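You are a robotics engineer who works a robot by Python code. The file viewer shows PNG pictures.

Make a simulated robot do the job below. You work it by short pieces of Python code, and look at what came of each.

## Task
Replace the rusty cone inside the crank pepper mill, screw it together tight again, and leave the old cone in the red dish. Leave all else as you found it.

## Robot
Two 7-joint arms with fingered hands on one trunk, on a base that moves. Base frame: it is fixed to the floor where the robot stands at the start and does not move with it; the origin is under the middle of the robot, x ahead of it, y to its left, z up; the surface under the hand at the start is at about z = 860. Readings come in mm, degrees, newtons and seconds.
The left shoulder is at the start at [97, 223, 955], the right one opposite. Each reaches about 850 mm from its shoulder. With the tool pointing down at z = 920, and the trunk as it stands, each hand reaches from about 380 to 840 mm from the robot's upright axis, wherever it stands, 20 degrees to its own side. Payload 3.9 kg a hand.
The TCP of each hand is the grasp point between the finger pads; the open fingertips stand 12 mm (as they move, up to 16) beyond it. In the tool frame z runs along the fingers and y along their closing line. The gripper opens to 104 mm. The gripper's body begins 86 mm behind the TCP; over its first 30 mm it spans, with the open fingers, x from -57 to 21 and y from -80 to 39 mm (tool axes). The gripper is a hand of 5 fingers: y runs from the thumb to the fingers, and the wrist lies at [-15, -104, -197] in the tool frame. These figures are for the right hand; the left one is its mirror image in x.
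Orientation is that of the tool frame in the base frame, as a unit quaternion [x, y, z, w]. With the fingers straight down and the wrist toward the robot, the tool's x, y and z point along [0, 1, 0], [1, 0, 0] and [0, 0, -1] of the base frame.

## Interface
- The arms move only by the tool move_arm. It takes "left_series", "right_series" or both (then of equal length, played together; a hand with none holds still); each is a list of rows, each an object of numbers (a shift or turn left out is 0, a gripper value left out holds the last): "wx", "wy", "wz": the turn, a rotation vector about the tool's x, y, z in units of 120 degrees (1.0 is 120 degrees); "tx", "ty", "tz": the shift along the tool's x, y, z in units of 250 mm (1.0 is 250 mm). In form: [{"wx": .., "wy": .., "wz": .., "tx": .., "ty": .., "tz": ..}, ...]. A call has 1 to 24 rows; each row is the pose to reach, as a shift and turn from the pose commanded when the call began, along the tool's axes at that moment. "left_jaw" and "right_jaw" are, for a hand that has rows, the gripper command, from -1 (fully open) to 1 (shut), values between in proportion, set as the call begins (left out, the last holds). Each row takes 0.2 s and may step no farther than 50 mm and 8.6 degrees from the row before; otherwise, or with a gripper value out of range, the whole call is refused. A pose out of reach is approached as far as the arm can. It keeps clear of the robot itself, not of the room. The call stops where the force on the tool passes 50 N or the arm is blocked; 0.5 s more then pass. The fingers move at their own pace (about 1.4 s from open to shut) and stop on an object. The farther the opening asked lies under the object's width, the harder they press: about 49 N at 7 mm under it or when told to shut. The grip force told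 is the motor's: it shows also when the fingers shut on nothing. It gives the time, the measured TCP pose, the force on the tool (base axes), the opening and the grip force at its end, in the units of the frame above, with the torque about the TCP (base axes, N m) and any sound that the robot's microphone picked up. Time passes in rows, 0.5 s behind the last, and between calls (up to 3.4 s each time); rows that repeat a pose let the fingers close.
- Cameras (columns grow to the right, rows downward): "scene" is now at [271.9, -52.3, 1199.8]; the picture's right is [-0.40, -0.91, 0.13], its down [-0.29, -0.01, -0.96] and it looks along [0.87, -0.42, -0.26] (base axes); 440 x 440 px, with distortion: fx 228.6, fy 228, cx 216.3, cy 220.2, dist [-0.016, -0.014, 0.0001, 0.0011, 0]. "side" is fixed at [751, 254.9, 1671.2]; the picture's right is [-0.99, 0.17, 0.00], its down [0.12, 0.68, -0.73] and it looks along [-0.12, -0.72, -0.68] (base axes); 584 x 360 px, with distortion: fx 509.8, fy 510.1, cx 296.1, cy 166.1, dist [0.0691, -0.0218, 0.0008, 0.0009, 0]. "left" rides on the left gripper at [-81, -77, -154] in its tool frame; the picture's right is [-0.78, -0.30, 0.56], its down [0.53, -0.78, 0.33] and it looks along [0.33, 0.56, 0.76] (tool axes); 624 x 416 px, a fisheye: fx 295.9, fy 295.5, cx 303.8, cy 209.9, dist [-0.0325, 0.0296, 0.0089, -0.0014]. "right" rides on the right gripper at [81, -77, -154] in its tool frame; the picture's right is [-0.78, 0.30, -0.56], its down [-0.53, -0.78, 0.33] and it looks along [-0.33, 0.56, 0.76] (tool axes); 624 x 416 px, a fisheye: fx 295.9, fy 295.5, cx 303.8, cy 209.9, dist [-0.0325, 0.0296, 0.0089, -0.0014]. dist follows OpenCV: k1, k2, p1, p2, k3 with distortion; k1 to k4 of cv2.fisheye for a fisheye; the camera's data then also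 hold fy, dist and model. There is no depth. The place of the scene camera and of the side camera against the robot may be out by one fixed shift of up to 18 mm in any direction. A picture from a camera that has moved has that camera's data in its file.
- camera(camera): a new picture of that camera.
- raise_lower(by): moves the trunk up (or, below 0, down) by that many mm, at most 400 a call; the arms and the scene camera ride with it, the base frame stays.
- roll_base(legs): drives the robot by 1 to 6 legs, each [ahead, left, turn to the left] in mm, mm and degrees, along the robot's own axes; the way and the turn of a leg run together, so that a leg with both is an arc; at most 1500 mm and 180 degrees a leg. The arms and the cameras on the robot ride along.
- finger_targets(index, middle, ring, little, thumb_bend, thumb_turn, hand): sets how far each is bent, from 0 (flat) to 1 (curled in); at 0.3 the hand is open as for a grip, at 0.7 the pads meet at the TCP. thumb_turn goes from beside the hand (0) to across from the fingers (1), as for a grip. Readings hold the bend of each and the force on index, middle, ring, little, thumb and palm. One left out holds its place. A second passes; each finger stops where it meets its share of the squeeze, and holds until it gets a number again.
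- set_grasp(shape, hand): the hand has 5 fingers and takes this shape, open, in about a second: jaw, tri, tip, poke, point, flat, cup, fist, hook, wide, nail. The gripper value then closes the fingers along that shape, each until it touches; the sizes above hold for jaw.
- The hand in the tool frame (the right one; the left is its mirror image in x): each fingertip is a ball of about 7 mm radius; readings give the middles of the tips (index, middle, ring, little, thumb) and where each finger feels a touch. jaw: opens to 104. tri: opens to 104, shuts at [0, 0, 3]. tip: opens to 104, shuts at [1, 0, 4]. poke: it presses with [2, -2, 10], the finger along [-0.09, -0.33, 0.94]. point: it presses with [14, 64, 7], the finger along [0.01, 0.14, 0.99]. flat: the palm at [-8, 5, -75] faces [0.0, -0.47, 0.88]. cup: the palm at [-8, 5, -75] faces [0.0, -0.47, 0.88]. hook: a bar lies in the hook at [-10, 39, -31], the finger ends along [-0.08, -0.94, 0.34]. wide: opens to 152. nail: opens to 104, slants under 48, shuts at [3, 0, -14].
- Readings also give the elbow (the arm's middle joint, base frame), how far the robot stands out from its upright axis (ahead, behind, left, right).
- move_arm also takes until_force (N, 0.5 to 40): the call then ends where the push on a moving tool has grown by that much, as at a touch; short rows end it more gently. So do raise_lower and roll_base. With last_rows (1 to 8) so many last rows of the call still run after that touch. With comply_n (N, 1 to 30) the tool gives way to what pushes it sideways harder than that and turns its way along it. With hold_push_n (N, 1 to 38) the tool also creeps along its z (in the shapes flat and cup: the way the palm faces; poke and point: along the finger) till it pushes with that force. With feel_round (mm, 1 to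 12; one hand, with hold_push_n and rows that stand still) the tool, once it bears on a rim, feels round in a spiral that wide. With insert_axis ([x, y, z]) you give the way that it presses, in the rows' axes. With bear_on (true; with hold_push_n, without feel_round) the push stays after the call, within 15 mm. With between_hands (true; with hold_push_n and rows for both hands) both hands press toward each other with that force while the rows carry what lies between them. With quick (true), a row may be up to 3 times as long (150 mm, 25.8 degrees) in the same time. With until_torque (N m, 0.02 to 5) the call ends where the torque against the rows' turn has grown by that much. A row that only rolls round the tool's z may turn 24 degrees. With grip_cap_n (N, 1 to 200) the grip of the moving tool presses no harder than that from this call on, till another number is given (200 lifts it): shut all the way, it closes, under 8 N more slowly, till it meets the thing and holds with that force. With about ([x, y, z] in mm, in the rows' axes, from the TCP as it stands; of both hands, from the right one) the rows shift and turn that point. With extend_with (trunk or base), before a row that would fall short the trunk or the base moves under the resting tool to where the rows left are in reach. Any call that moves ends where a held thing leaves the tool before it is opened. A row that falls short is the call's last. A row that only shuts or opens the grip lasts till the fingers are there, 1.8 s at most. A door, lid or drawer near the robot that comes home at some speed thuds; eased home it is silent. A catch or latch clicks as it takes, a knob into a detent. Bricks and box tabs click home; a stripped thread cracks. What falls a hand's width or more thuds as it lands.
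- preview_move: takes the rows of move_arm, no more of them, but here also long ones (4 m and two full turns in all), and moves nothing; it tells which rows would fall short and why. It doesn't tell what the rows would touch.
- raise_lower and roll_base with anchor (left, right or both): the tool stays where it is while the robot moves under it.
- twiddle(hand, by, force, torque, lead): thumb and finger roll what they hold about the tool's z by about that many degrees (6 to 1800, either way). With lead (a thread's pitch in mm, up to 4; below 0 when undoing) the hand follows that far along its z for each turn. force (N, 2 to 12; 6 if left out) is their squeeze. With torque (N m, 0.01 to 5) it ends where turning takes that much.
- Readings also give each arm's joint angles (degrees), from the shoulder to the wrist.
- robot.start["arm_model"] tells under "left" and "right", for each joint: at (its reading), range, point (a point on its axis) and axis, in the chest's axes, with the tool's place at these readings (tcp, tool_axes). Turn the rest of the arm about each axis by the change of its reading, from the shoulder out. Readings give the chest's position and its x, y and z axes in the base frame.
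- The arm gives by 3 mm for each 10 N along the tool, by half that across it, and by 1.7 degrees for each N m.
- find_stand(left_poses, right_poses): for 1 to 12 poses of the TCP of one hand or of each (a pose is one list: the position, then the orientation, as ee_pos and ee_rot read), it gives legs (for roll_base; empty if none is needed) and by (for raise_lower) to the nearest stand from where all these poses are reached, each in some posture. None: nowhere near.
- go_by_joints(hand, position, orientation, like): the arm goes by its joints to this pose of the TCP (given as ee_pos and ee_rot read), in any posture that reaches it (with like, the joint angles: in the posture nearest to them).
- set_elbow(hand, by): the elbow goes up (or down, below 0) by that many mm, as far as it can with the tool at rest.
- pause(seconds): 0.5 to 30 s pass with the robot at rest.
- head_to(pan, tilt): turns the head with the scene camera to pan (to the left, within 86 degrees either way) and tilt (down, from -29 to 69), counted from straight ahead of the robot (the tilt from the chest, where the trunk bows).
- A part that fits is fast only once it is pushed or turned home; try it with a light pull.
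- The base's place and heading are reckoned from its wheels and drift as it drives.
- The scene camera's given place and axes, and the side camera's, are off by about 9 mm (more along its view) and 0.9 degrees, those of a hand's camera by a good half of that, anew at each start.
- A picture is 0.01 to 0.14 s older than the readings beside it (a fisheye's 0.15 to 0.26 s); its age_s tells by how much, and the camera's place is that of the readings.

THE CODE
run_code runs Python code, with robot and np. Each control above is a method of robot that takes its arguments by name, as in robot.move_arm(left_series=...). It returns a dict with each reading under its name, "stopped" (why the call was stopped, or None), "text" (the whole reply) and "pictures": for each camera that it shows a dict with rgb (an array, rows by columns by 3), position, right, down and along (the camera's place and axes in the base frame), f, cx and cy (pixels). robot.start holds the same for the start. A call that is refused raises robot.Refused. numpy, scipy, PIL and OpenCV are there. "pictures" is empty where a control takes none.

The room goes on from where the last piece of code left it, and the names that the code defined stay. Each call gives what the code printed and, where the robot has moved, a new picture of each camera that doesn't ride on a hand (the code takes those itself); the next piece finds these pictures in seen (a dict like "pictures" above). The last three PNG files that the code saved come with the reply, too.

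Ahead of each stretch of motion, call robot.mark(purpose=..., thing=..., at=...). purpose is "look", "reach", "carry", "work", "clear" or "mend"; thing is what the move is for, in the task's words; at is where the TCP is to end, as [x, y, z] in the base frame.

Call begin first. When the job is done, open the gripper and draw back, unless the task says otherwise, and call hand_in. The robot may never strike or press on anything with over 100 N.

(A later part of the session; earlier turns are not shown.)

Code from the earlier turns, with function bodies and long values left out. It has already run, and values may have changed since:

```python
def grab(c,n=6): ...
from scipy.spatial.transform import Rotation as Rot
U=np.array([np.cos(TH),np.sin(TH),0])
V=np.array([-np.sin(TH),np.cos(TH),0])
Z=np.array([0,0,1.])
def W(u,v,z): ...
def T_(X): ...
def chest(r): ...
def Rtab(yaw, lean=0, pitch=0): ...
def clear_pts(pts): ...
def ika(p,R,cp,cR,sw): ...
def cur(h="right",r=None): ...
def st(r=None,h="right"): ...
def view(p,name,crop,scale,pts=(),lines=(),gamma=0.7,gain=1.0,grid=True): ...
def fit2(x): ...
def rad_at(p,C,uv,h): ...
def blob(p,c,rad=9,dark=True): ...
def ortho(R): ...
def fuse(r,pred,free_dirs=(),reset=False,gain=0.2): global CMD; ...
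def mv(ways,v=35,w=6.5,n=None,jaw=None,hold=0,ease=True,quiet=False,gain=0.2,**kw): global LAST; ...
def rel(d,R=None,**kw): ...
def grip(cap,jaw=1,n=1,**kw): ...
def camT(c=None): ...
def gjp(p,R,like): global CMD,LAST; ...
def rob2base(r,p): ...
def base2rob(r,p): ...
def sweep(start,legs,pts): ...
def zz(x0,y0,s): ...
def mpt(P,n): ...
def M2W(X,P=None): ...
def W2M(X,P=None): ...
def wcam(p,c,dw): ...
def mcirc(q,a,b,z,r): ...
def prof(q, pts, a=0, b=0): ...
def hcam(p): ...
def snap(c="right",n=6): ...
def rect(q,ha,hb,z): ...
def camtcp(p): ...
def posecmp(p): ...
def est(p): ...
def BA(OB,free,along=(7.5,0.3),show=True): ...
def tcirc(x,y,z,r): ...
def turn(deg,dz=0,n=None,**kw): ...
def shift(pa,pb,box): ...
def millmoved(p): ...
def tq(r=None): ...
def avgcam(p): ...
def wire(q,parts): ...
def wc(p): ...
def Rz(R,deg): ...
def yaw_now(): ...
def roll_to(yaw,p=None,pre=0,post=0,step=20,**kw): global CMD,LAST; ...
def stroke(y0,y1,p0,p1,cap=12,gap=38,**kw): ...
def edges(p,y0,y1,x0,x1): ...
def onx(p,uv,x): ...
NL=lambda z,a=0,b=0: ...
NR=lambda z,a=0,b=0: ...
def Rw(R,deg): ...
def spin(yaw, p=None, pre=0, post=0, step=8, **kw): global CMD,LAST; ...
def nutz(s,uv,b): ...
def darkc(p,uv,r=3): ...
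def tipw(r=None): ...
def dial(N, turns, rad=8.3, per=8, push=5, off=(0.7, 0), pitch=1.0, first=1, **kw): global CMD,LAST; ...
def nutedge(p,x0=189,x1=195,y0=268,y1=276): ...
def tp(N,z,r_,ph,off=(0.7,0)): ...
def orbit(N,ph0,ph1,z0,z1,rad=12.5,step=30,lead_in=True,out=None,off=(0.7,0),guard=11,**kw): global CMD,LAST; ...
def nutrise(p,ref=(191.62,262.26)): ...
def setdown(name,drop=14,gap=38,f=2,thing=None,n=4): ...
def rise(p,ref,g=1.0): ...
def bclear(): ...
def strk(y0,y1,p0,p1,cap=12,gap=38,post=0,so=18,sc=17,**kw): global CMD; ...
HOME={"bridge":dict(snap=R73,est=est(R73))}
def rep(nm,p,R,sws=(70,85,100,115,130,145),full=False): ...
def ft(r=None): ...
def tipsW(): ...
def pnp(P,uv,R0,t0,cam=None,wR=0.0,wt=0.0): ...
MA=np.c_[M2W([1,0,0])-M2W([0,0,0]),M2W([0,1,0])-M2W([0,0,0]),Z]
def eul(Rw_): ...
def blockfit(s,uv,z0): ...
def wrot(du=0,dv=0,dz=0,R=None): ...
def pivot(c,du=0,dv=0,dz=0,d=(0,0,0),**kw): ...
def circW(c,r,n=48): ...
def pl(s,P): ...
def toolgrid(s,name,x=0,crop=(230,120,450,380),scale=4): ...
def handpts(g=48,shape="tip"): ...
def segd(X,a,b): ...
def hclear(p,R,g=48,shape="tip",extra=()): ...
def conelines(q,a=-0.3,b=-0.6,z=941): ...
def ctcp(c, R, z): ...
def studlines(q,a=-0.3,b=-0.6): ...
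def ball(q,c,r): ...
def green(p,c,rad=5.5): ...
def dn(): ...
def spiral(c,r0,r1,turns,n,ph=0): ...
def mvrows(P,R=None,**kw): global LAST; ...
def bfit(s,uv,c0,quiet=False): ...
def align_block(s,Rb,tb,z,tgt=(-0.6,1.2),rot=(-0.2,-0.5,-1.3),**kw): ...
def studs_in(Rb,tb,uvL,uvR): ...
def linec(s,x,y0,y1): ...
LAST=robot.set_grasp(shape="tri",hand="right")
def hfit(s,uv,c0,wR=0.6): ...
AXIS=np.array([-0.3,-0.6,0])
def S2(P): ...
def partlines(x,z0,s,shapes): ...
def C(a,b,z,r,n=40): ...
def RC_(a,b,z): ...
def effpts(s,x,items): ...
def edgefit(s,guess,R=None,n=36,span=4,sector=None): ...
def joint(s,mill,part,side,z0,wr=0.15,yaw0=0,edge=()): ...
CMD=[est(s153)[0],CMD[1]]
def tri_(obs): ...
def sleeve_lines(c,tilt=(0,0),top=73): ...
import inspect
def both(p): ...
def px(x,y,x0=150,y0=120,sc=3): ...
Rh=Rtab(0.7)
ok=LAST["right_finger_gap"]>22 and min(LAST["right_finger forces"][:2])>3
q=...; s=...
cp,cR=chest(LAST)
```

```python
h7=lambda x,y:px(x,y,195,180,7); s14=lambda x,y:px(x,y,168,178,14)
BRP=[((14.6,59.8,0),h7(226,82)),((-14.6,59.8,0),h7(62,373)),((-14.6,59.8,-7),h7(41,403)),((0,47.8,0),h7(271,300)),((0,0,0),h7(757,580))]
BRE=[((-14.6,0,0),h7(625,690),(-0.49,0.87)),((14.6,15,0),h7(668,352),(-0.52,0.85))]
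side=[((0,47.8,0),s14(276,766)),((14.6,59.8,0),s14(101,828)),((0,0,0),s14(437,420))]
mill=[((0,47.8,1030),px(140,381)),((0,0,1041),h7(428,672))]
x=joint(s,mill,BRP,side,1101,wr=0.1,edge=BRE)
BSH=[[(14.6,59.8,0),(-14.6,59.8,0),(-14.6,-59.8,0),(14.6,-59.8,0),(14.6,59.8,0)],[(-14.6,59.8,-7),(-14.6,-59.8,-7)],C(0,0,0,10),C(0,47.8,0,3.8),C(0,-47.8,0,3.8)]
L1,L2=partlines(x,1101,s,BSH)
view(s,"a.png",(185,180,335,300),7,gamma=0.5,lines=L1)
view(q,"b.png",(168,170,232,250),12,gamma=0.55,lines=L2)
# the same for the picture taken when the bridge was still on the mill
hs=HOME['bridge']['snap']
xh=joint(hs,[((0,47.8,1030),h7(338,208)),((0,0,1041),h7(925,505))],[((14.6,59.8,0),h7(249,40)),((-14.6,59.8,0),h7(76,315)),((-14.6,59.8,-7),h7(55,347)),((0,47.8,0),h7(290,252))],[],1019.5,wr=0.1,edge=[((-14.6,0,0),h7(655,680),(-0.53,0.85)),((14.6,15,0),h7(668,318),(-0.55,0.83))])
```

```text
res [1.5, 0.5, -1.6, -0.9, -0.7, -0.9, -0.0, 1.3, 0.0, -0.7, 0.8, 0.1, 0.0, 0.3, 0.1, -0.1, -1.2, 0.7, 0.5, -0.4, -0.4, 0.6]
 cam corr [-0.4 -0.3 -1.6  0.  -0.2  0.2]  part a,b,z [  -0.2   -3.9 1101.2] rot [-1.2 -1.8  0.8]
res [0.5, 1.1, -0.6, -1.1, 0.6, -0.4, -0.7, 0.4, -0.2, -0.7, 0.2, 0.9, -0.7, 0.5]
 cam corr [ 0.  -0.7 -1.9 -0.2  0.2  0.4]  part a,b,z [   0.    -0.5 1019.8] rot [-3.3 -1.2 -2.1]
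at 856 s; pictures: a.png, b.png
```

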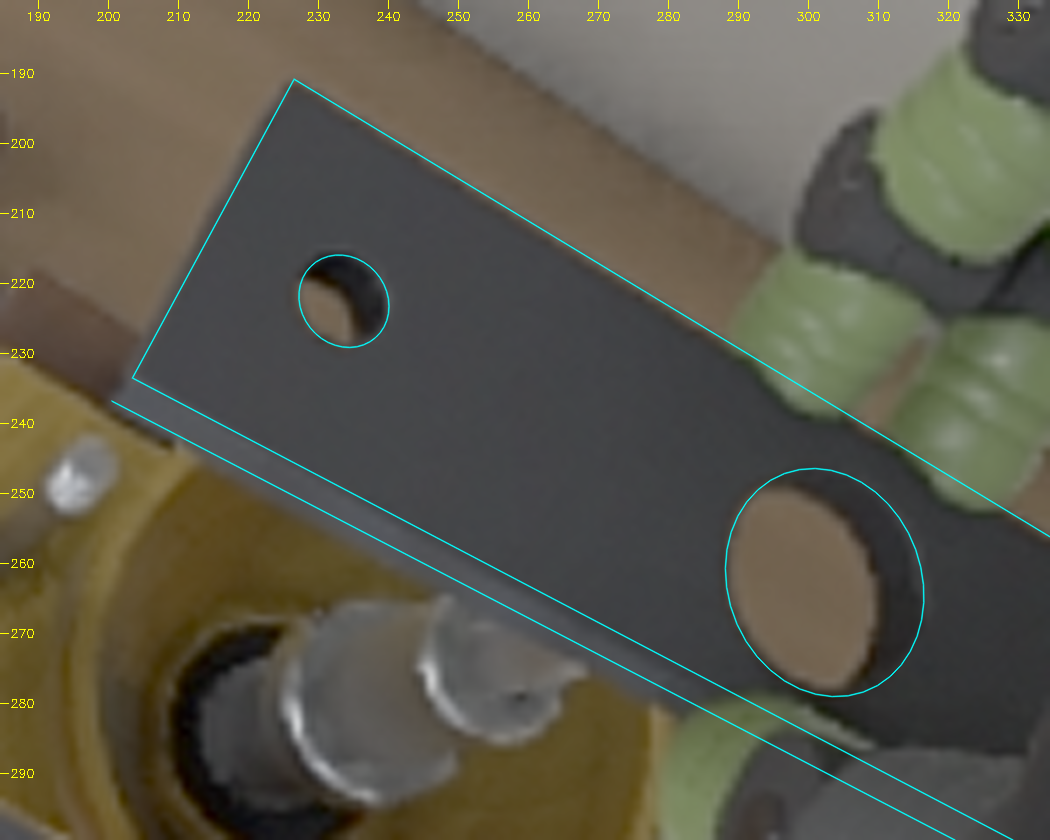

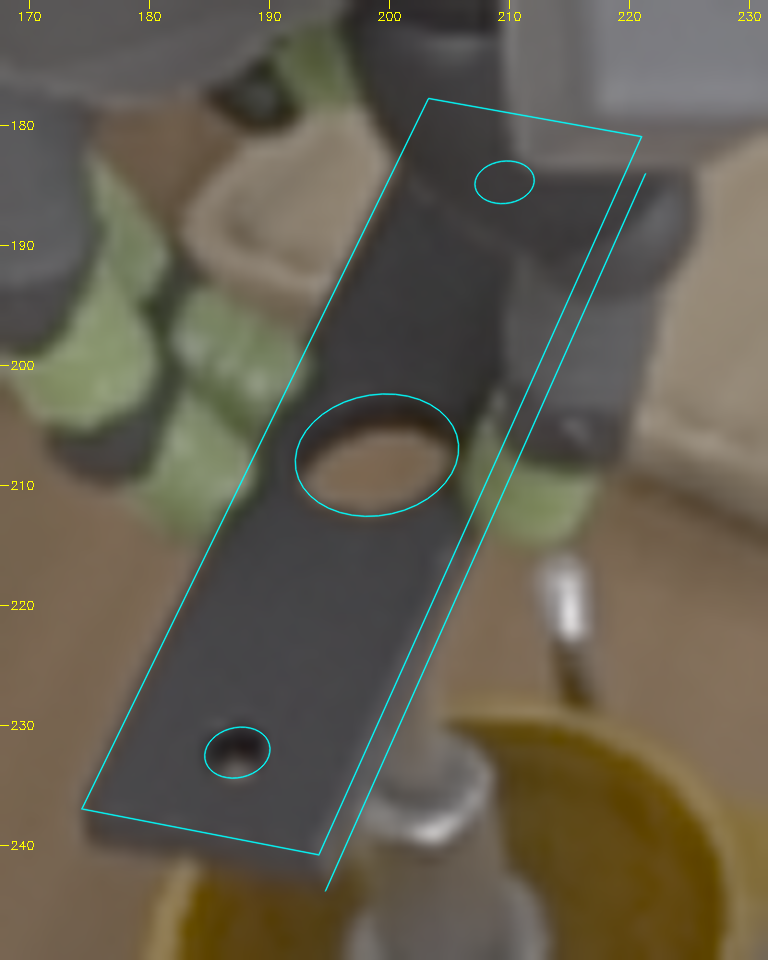

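```python
LAST=robot.set_elbow(hand="right",by=36); st()
p,R=cur(); print(W2M(p))
Rn=Rot.from_rotvec(MA@np.array([1.0,1.2,-0.8]),degrees=True).as_matrix()@CMD[1]
p1=CMD[0]+MA@np.array([0.0,2.6,0])
r=mv([(p1-Z*8,Rn),(p1-Z*46,Rn)],v=16,hold=2,gain=0)
s=snap("right",6); q=grab("side",6)
print(W2M(est(s)[0]),W2M(CMD[0]))
view(s,"a.png",(185,180,345,300),7,gamma=0.5)
view(q,"b.png",(168,195,238,275),12,gamma=0.55)
```

```text
t 857.4 stop: None | tcp [ 462.3 -242.7 1103. ] F [-0.5 -0.8 -2.3] M [0.04, 0.02, 0.01] gap 23.6 grip 19.9 ff [9.0, 8.4, 0.0, 0.1, 17.4, 0.0]
   q [78.1, 55.1, -59.3, 55.2, 79.1, -66.2, -11.6] sw 112 board 139 elbow [  68.7 -184.1 1240.9] chestz 1271.8
   >> right_touch: [[7.6, 14.0, 5.1], [-9.1, 13.6, 3.1], -, -, [-0.1, -16.5, 3.1]]
[   0.5   -4.5 1103. ]
t 858.8 stop: None | tcp [ 462.9 -238.1 1055.3] F [-0.6  0.7 -1.8] M [0.01, -0.01, -0.02] gap 23.1 grip 20.1 ff [9.3, 8.1, 0.1, 0.0, 17.4, 0.0]
   q [72.8, 54.2, -58.9, 54.3, 79.3, -62.3, -11.2] sw 110 board 106 elbow [  68.2 -184.9 1223.2] chestz 1271.8
   >> right_touch: [[8.4, 13.5, 5.0], [-8.6, 14.1, 3.8], -, -, [0.2, -16.2, 2.8]]
   >> right joints allow a turn about the tool's z of: [100.0, -30.0]
[   1.1    1.  1055.1] [   1.5    0.5 1056.2]
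at 859 s; pictures: scene, side, a.png, b.png
```

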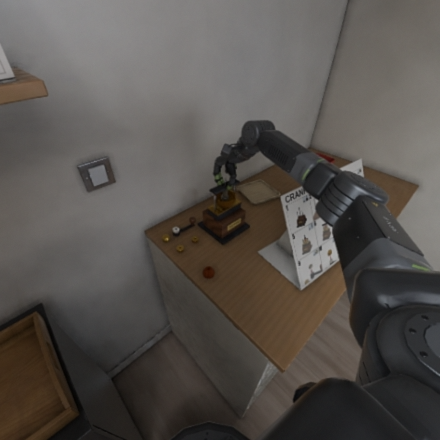

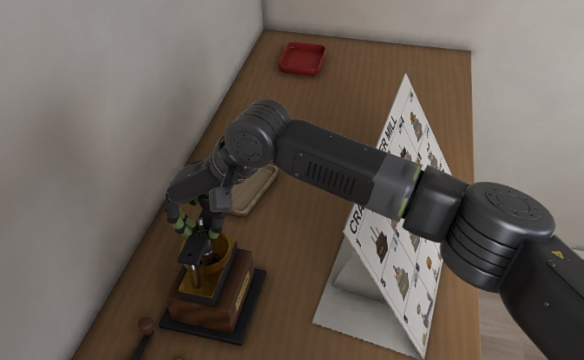

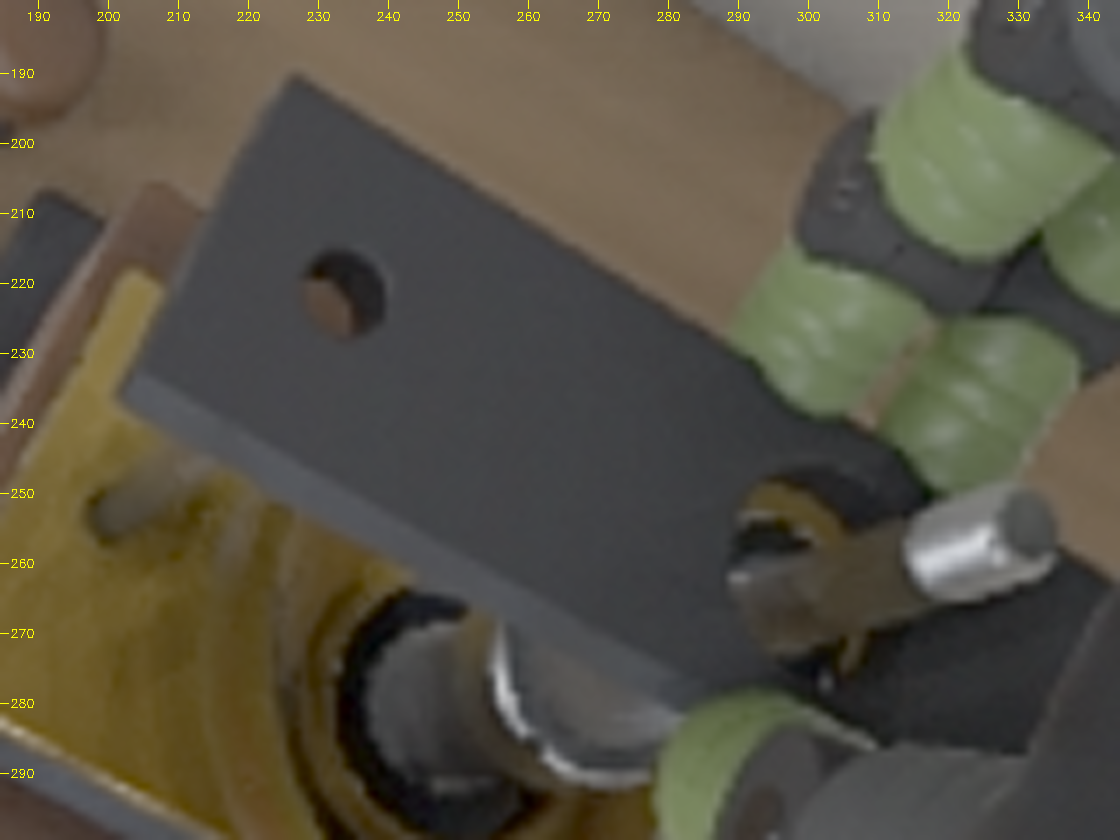

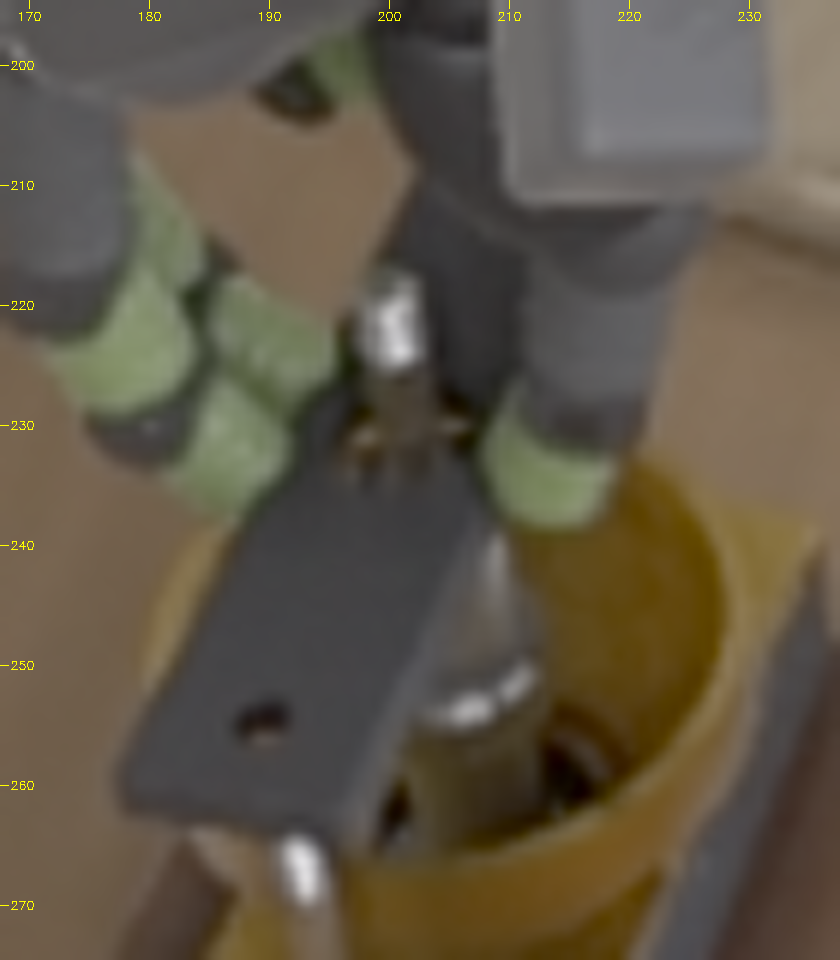

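```python
h7=lambda x,y:px(x,y,185,180,7); s12=lambda x,y:px(x,y,168,195,12)
BRP=[((14.6,59.8,0),h7(294,72)),((-14.6,59.8,0),h7(133,370)),((-14.6,59.8,-7),h7(116,402)),((0,47.8,0),h7(344,294)),((0,0,0),h7(827,575))]
BRE=[((-14.6,0,0),h7(690,686),(-0.49,0.87)),((14.6,15,0),h7(735,347),(-0.52,0.85))]
side=[((0,47.8,0),s12(263,720)),((14.6,59.8,0),s12(116,775)),((0,0,0),s12(403,424))]
mill=[((0,47.8,966.3),h7(108,521)),((0,0,1080),h7(1028,523))]
x=joint(s,mill,BRP,side,1053,wr=0.1,edge=BRE)
L1,L2=partlines(x,1053,s,BSH)
view(s,"a.png",(185,180,345,300),7,gamma=0.5,lines=L1)
view(q,"b.png",(168,195,238,275),12,gamma=0.55,lines=L2)
print(S2(M2W(AXIS+[0,47.8,1030])),S2(M2W(AXIS+[0,-47.8,1030])),S2(M2W(AXIS+[0,0,1080])))
```

```text
res [-0.2, 0.6, -0.9, 0.3, 0.4, 0.0, 0.2, 1.0, -1.3, -1.7, 0.5, 0.5, 0.5, 0.8, 0.8, 0.2, 0.0, 0.5, 0.7, 1.1, -1.2, -0.1]
 cam corr [-0.2  0.  -0.2  0.   0.2 -0.1]  part a,b,z [  -0.2    1.7 1054.8] rot [ 0.4 -0.2  0.2]
[192.3 263.9] [213.9 217.3] [199.6 218.7]
at 859 s; pictures: a.png, b.png
```

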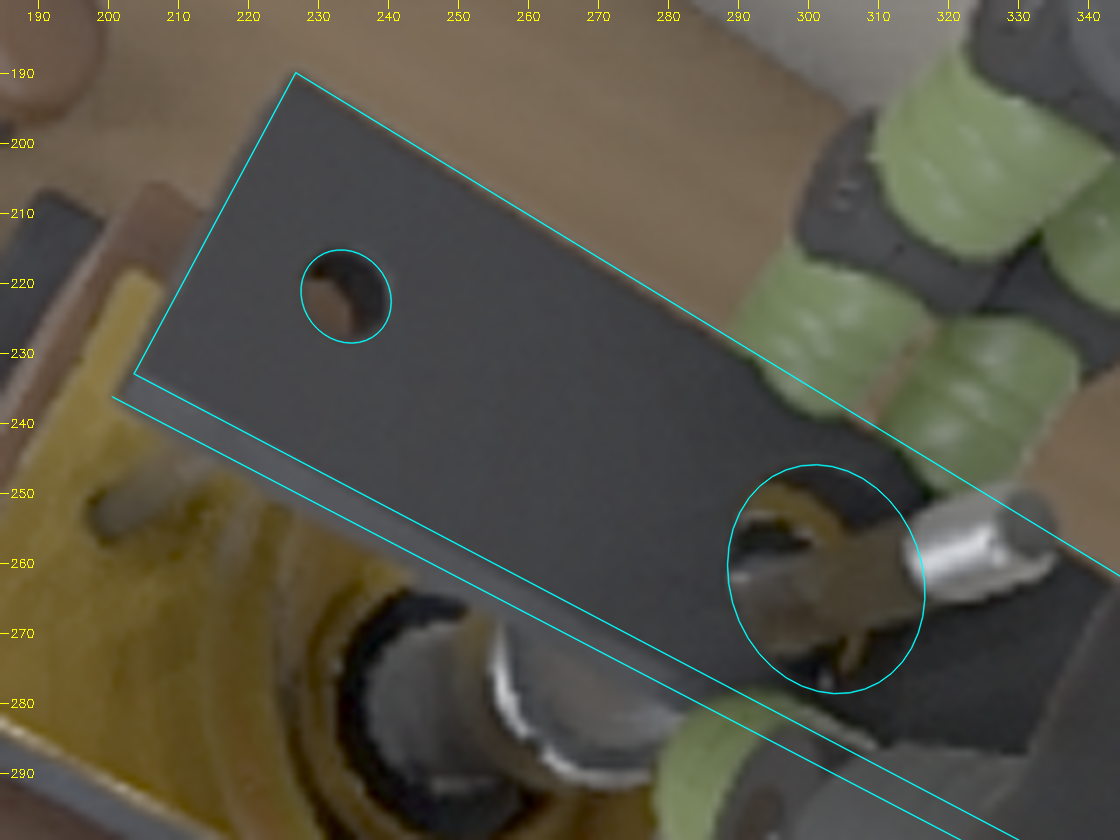

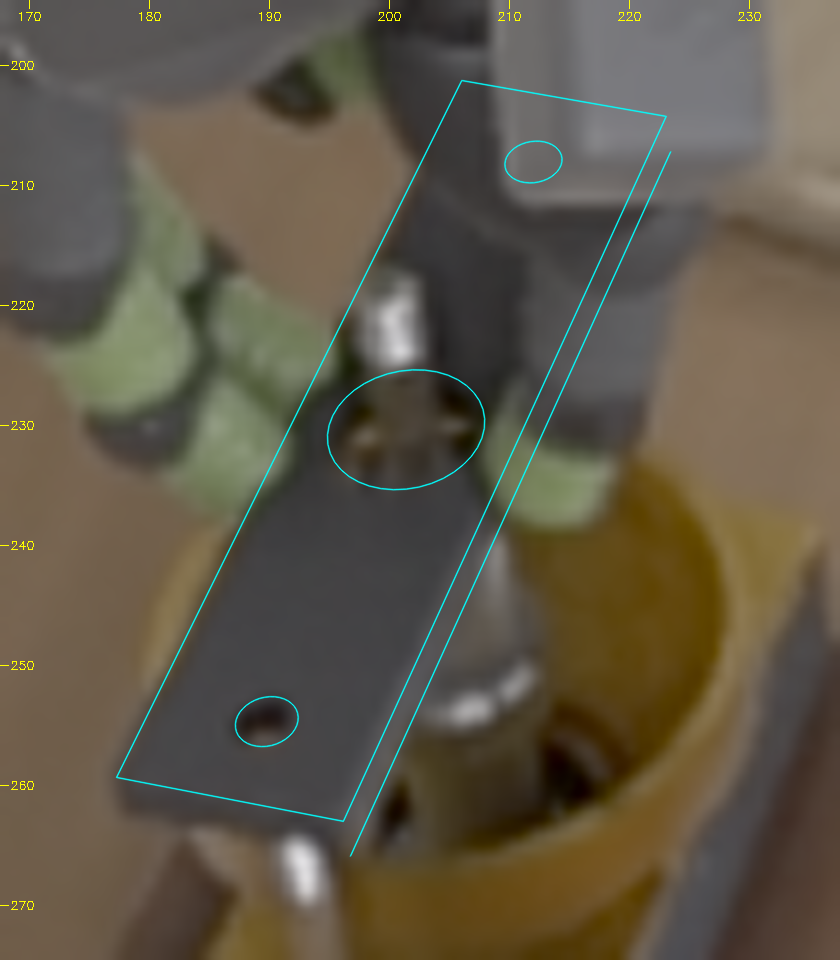

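```python
p1=CMD[0]+MA@np.array([0.1,-1.5,0])
r=mv([(p1-Z*3,None)],n=2,ease=False,gain=0,quiet=True)
r=rel(-Z*12.5,n=5,ease=False,until_force=2.5,hold=1)
s=snap("right",6); q=grab("side",6)
print(W2M(est(s)[0]),W2M(CMD[0]))
view(s,"a.png",(185,180,345,300),7,gamma=0.5)
view(q,"b.png",(168,195,238,275),12,gamma=0.55)
```

```text
t 861.2 stop: None | tcp [ 462.7 -239.3 1039.7] F [ 0.5  0.  -1.1] M [0.02, 0.0, -0.02] gap 22.4 grip 20.1 ff [9.6, 8.2, 0.1, 0.1, 17.6, 0.0]
   q [71.2, 53.8, -58.6, 53.1, 79.6, -60.7, -12.4] sw 109 board 94 elbow [  67.2 -178.  1218. ] chestz 1271.8
   >> right_touch: [[8.8, 14.0, 4.7], [-9.1, 14.2, 4.4], -, -, [0.8, -16.1, 2.0]]
   >> right joints allow a turn about the tool's z of: [100.0, -30.0]
[   0.8   -1.  1039.8] [   1.6   -1.  1040.7]
at 861 s; pictures: scene, side, a.png, b.png
```

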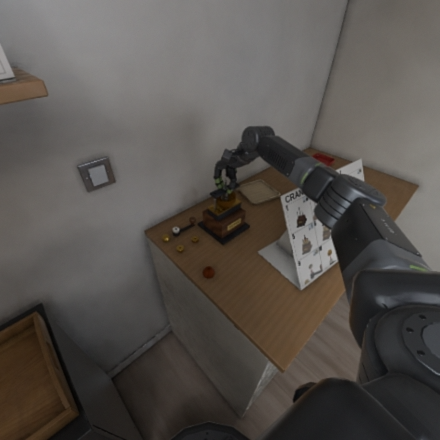

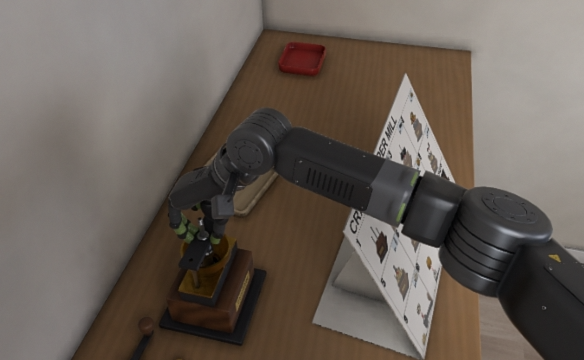

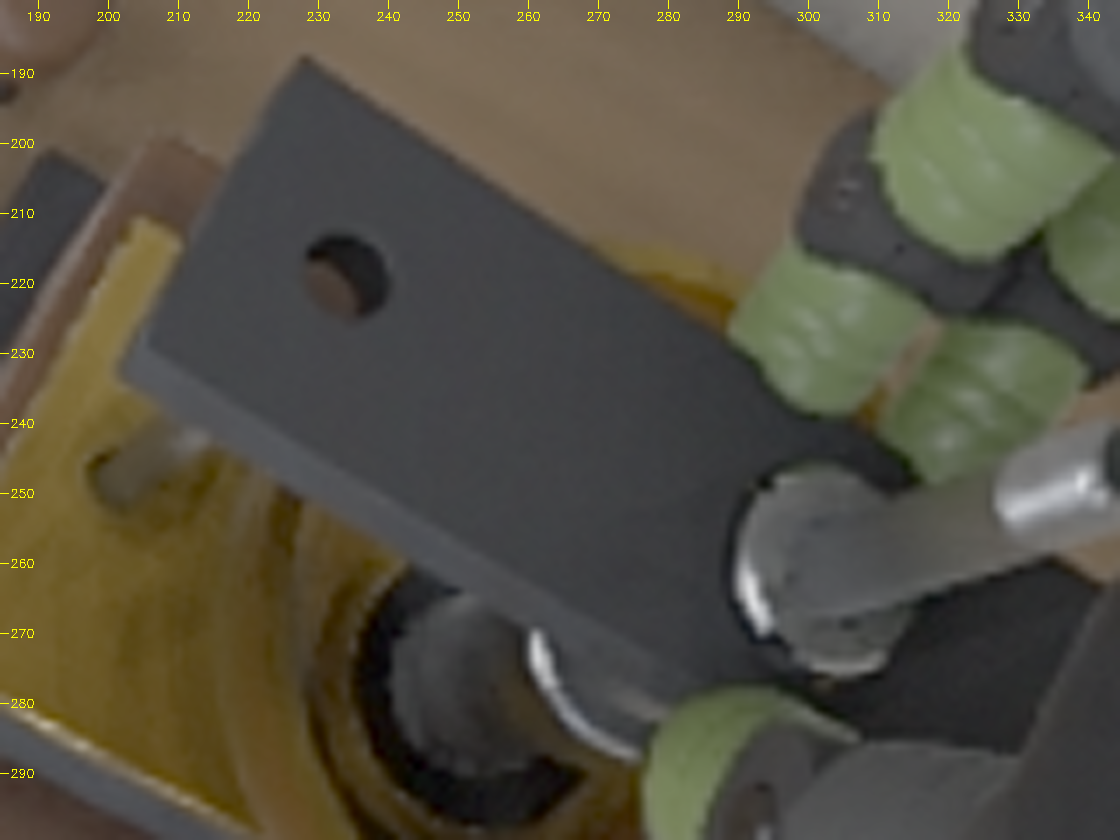

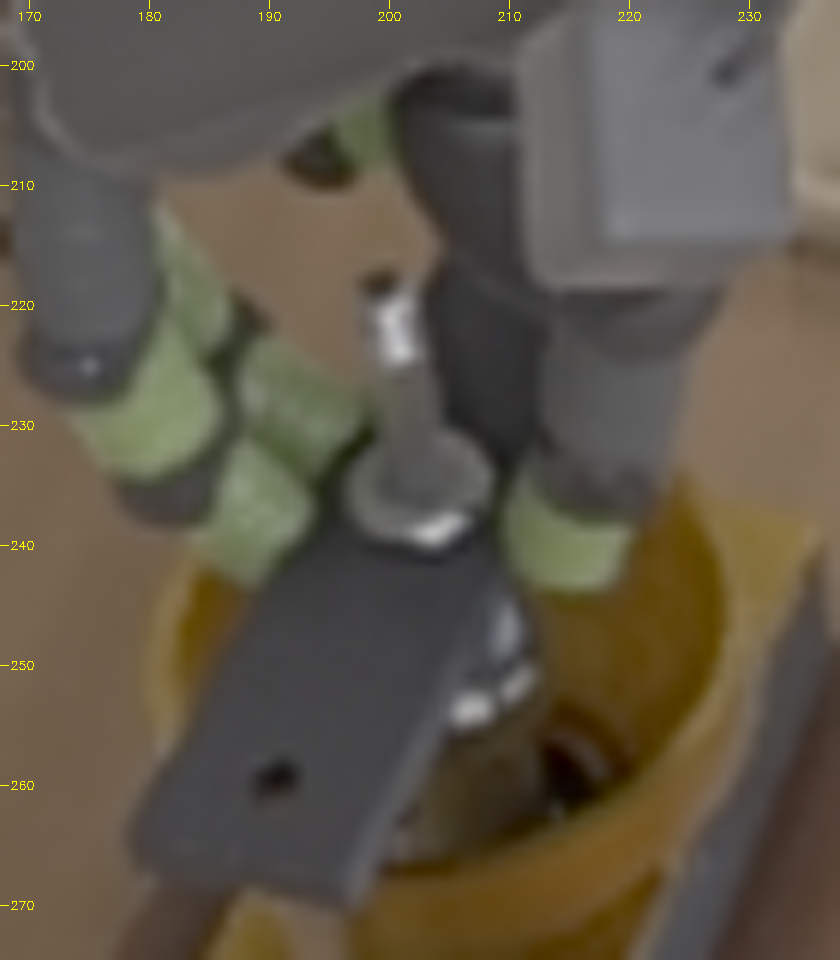

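```python
BRP=[((14.6,59.8,0),h7(306,56)),((-14.6,59.8,0),h7(146,340)),((-14.6,59.8,-7),h7(116,378)),((0,47.8,0),h7(346,276)),((0,0,0),h7(826,572))]
BRE=[((-14.6,0,0),h7(705,686),(-0.52,0.85)),((14.6,15,0),h7(728,335),(-0.55,0.83))]
side=[((0,47.8,0),s12(275,778)),((14.6,59.8,0),s12(128,835)),((-14.6,59.8,0),s12(347,872))]
mill=[((0,47.8,966.3),h7(113,483)),((0,0,1041),h7(826,568))]
x=joint(s,mill,BRP,side,1040,wr=0.1,edge=BRE)
L1,L2=partlines(x,1040,s,BSH)
view(s,"a.png",(185,180,345,300),7,gamma=0.5,lines=L1)
view(q,"b.png",(168,195,238,275),12,gamma=0.55,lines=L2)
```

```text
res [0.2, 0.4, 0.1, 0.3, -0.2, 0.3, -1.6, 1.2, 0.0, -2.1, 1.7, 0.2, -0.3, 0.3, 0.5, -0.2, 0.2, -0.7, 0.2, 0.7, -1.5, 1.0]
 cam corr [ 0.  -1.1 -0.1 -0.1  0.2 -0. ]  part a,b,z [   0.5   -1.  1039. ] rot [ 0.8  2.  -1.3]
at 861 s; pictures: a.png, b.png
```

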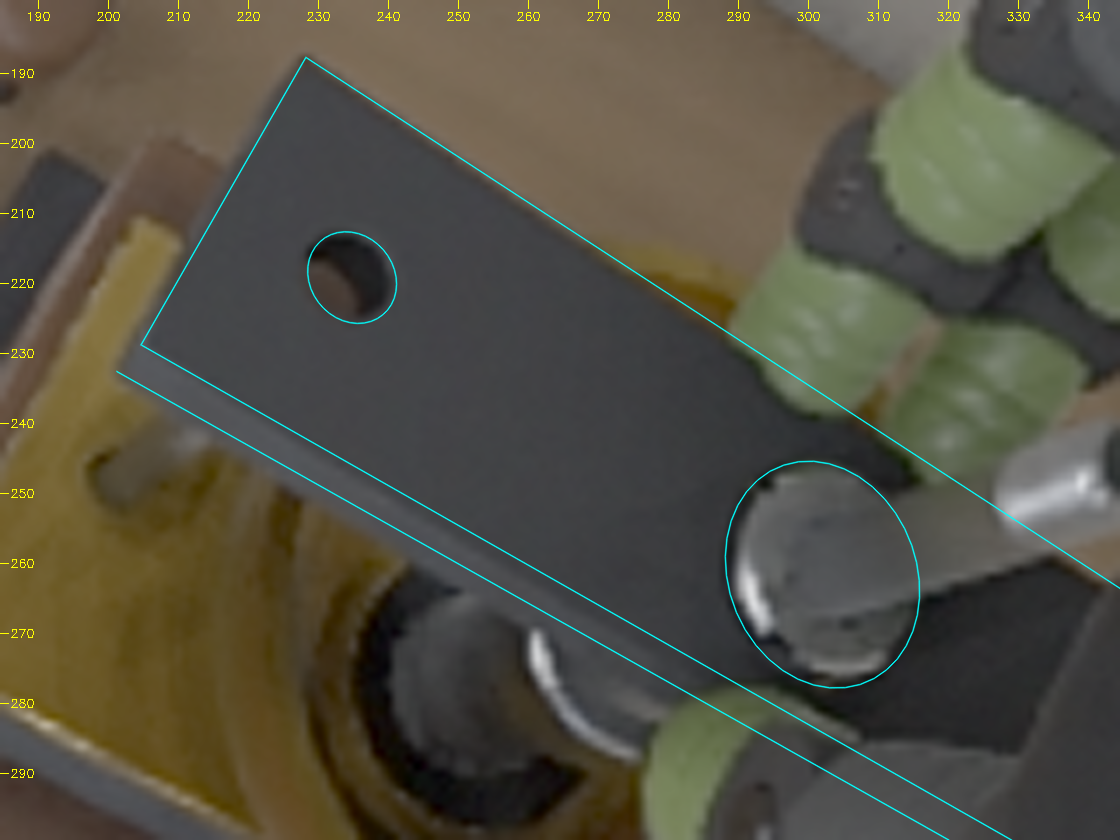

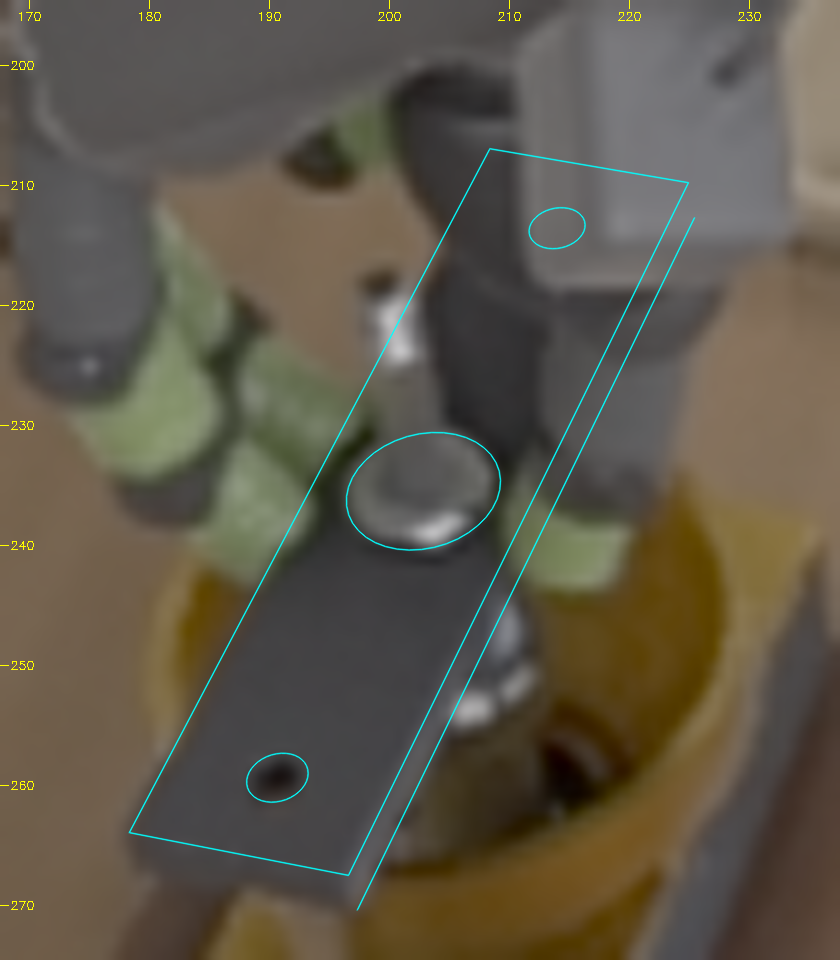

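```python
Rn=Rot.from_rotvec(MA@np.array([-0.5,-2.0,1.2]),degrees=True).as_matrix()@CMD[1]
p1=CMD[0]+MA@np.array([-0.4,0.7,0])
r=mv([(p1,Rn)],n=2,ease=False,gain=0,quiet=True)
r=rel(-Z*9,n=5,ease=False,until_force=2.5,hold=1)
s=snap("right",6); q=grab("side",6)
print(W2M(est(s)[0]),W2M(CMD[0]),ft())
view(s,"a.png",(185,180,345,300),7,gamma=0.5)
view(q,"b.png",(168,195,238,275),12,gamma=0.55)
```

```text
t 863.3 stop: stopped in row 4 (right hand): the force on the tool changed by as much as was asked; the commanded pose now lies on the row's line, as far along as the tool got | tcp [ 462.  -239.2 1036.8] F [-0.3 -1.6 -3.2] M [0.02, 0.0, -0.04] gap 21.6 grip 19.7 ff [9.7, 8.2, 0.1, 0.1, 18.2, 0.0]
   q [69.2, 55.2, -57.8, 55.9, 80.0, -58.2, -12.6] sw 108 board 89 elbow [  57.4 -183.7 1212.9] chestz 1271.7
   >> right_touch: [[10.0, 14.1, 4.3], [-9.2, 13.9, 4.5], -, -, [0.2, -16.0, 2.4]]
   >> right joints allow a turn about the tool's z of: [110.0, -30.0]
   >> stopped in row 4 (right hand): the force on the tool changed by as much as was asked; the commanded pose now lies on the row's line, as far along as the tool got
[   0.4   -0.5 1036.2] [   1.2   -0.3 1037.8] ([-0.3, -1.6, -3.2], [0.02, 0.01, -0.04])
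at 863 s; pictures: scene, side, a.png, b.png
```

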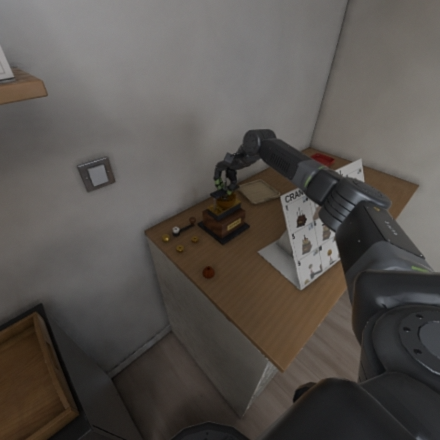

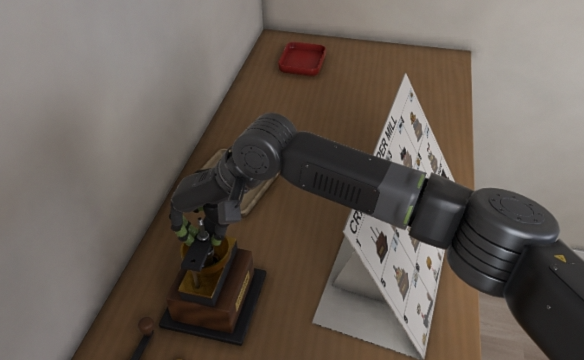

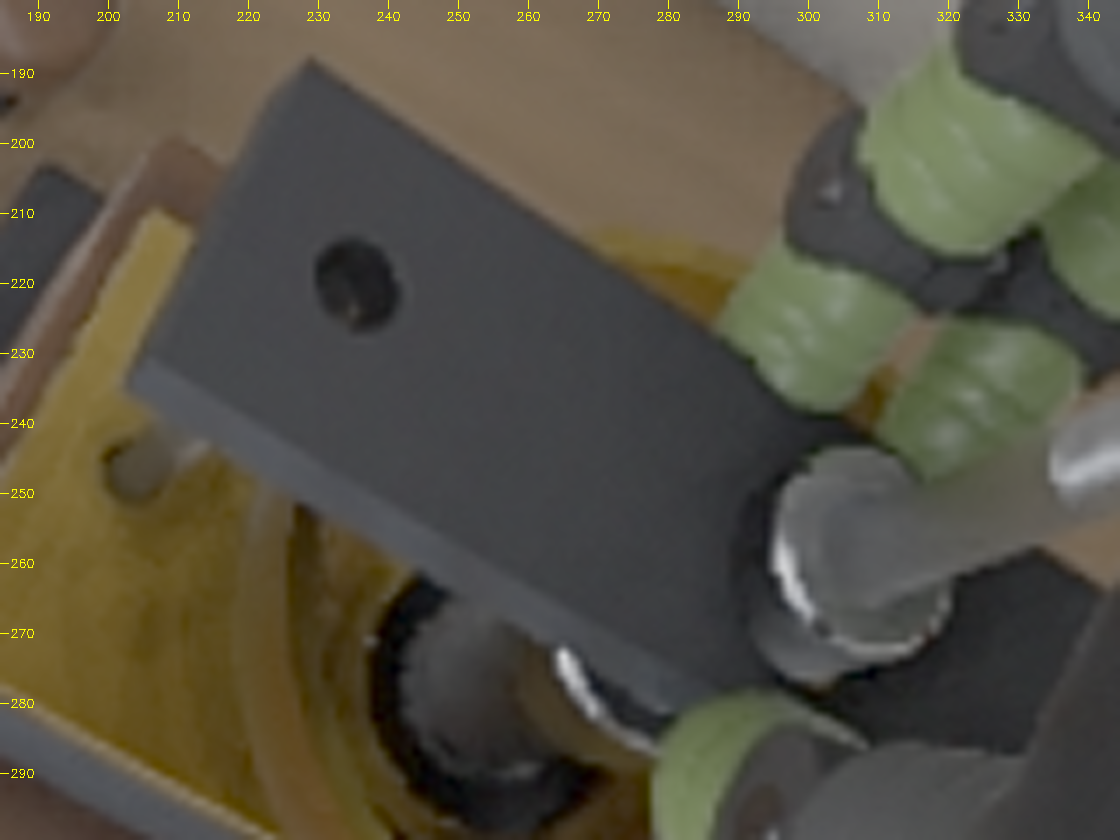

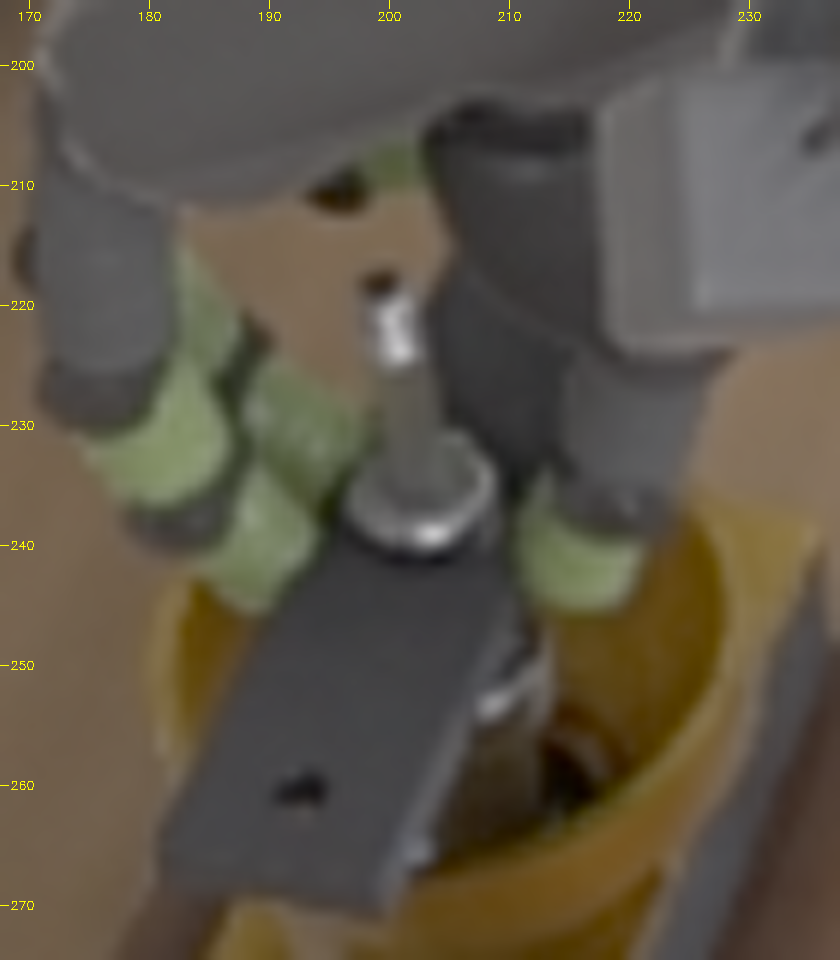

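```python
BRP=[((14.6,59.8,0),h7(312,58)),((-14.6,59.8,0),h7(147,352)),((-14.6,59.8,-7),h7(123,390)),((0,47.8,0),h7(358,284)),((0,0,0),h7(829,575))]
BRE=[((-14.6,0,0),h7(705,686),(-0.52,0.85)),((14.6,15,0),h7(716,330),(-0.55,0.83))]
side=[((0,47.8,0),s12(301,788)),((14.6,59.8,0),s12(157,845)),((-14.6,59.8,0),s12(380,882))]
mill=[((0,47.8,966.3),h7(133,472)),((0,0,1041),h7(862,549))]
x=joint(s,mill,BRP,side,1036,wr=0.1,edge=BRE)
L1,L2=partlines(x,1036,s,BSH)
view(s,"a.png",(215,200,255,240),20,gamma=0.35)
view(q,"b.png",(168,195,238,275),12,gamma=0.55,lines=L2)
view(s,"c.png",(185,180,345,300),7,gamma=0.5,lines=L1)
```

```text
res [-0.8, 1.1, -0.1, 0.1, -0.6, 0.0, 0.7, 1.4, -0.6, -2.5, 0.6, 0.1, 0.2, 0.8, 0.9, 0.5, 0.1, 0.0, 0.4, 0.6, -0.8, 0.2]
 cam corr [-1.  -0.1  0.4  0.4  0.6  0. ]  part a,b,z [  -1.5   -0.3 1036.4] rot [3.1 0.7 0.8]
at 863 s; pictures: a.png, b.png, c.png
```

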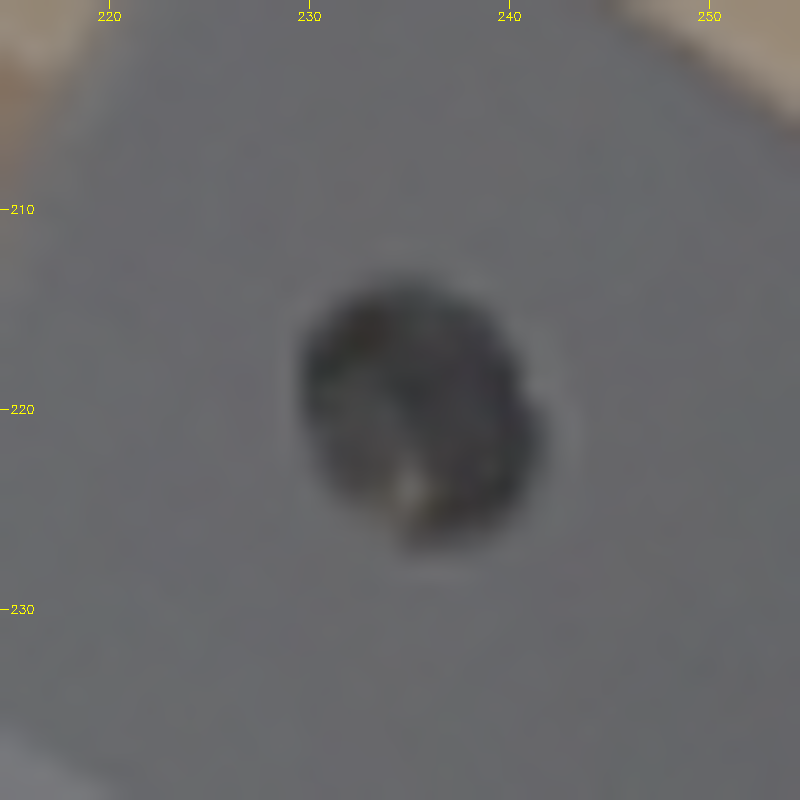

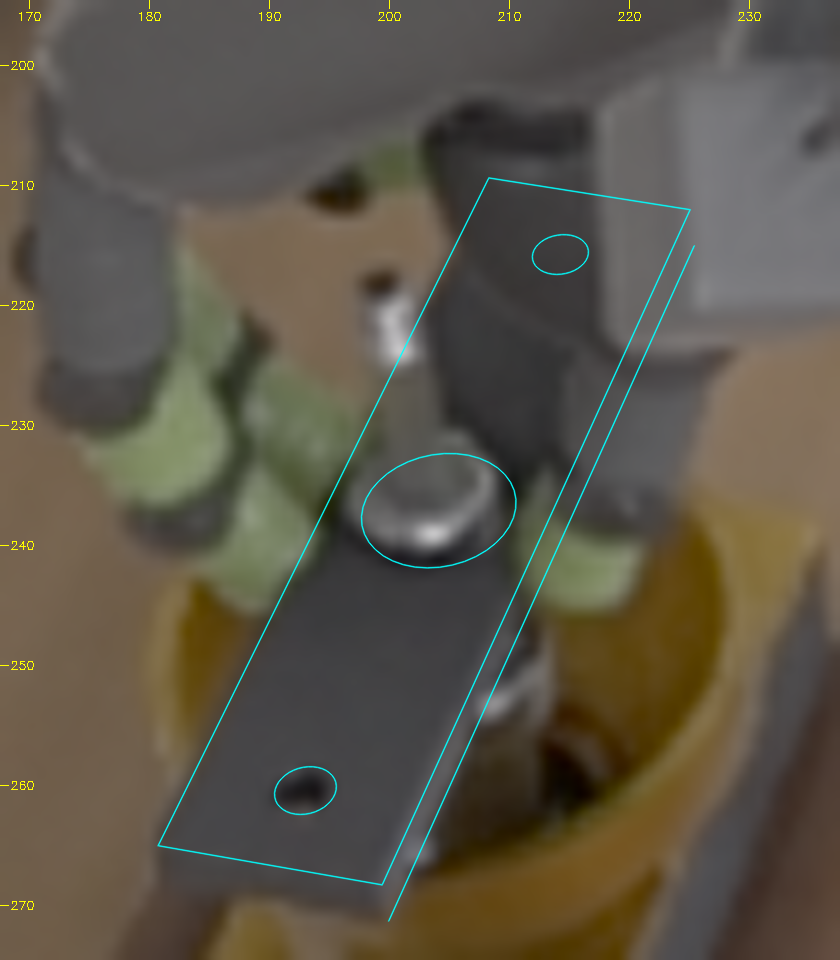

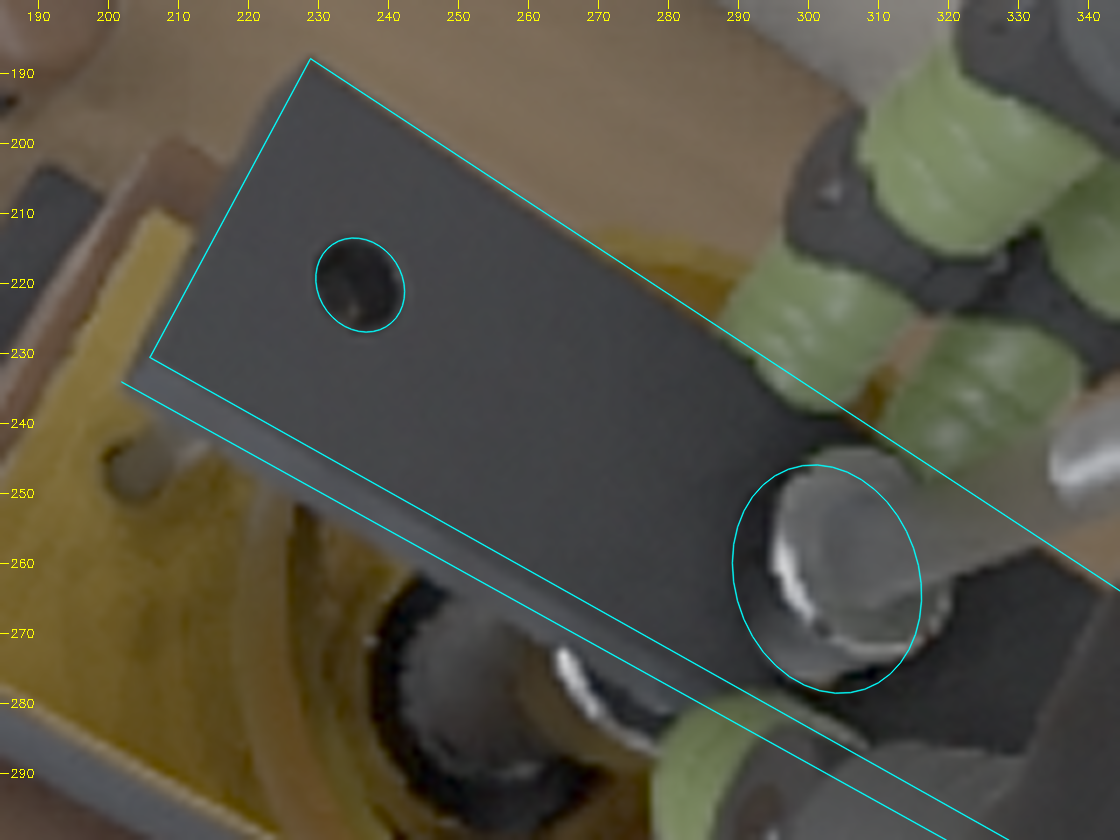

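```python
Rn=Rot.from_rotvec(MA@np.array([0,0,-0.6]),degrees=True).as_matrix()@CMD[1]
p1=CMD[0]+MA@np.array([1.3,0.5,0])
r=mv([(p1,Rn)],n=2,ease=False,gain=0,quiet=True,hold=1)
print(ft())
r=rel(-Z*7,n=5,ease=False,until_force=3,hold=1)
s=snap("right",6); q=grab("side",6)
print(W2M(est(s)[0]),W2M(CMD[0]),ft())
view(s,"a.png",(185,180,345,300),7,gamma=0.5)
view(q,"b.png",(168,195,238,275),12,gamma=0.55)
```

```text
([-1.4, -1.8, -1.2], [0.02, -0.0, -0.09])
t 865.5 stop: None | tcp [ 464.1 -239.  1030.8] F [-1.4 -2.4 -0.9] M [0.0, 0.02, -0.03] gap 21.3 grip 20.2 ff [9.2, 8.5, 0.0, 0.0, 18.7, 0.0]
   q [68.7, 54.8, -57.8, 55.4, 79.7, -57.5, -12.1] sw 108 board 85 elbow [  59.1 -182.3 1211.2] chestz 1271.7
   >> right_touch: [[10.0, 13.1, 4.1], [-9.1, 14.3, 3.8], -, -, [0.0, -15.8, 3.1]]
   >> right joints allow a turn about the tool's z of: [110.0, -30.0]
[   1.9   -0.2 1030.3] [   2.5    0.2 1030.8] ([-1.4, -2.4, -0.9], [-0.01, 0.02, -0.03])
at 865 s; pictures: scene, side, a.png, b.png
```

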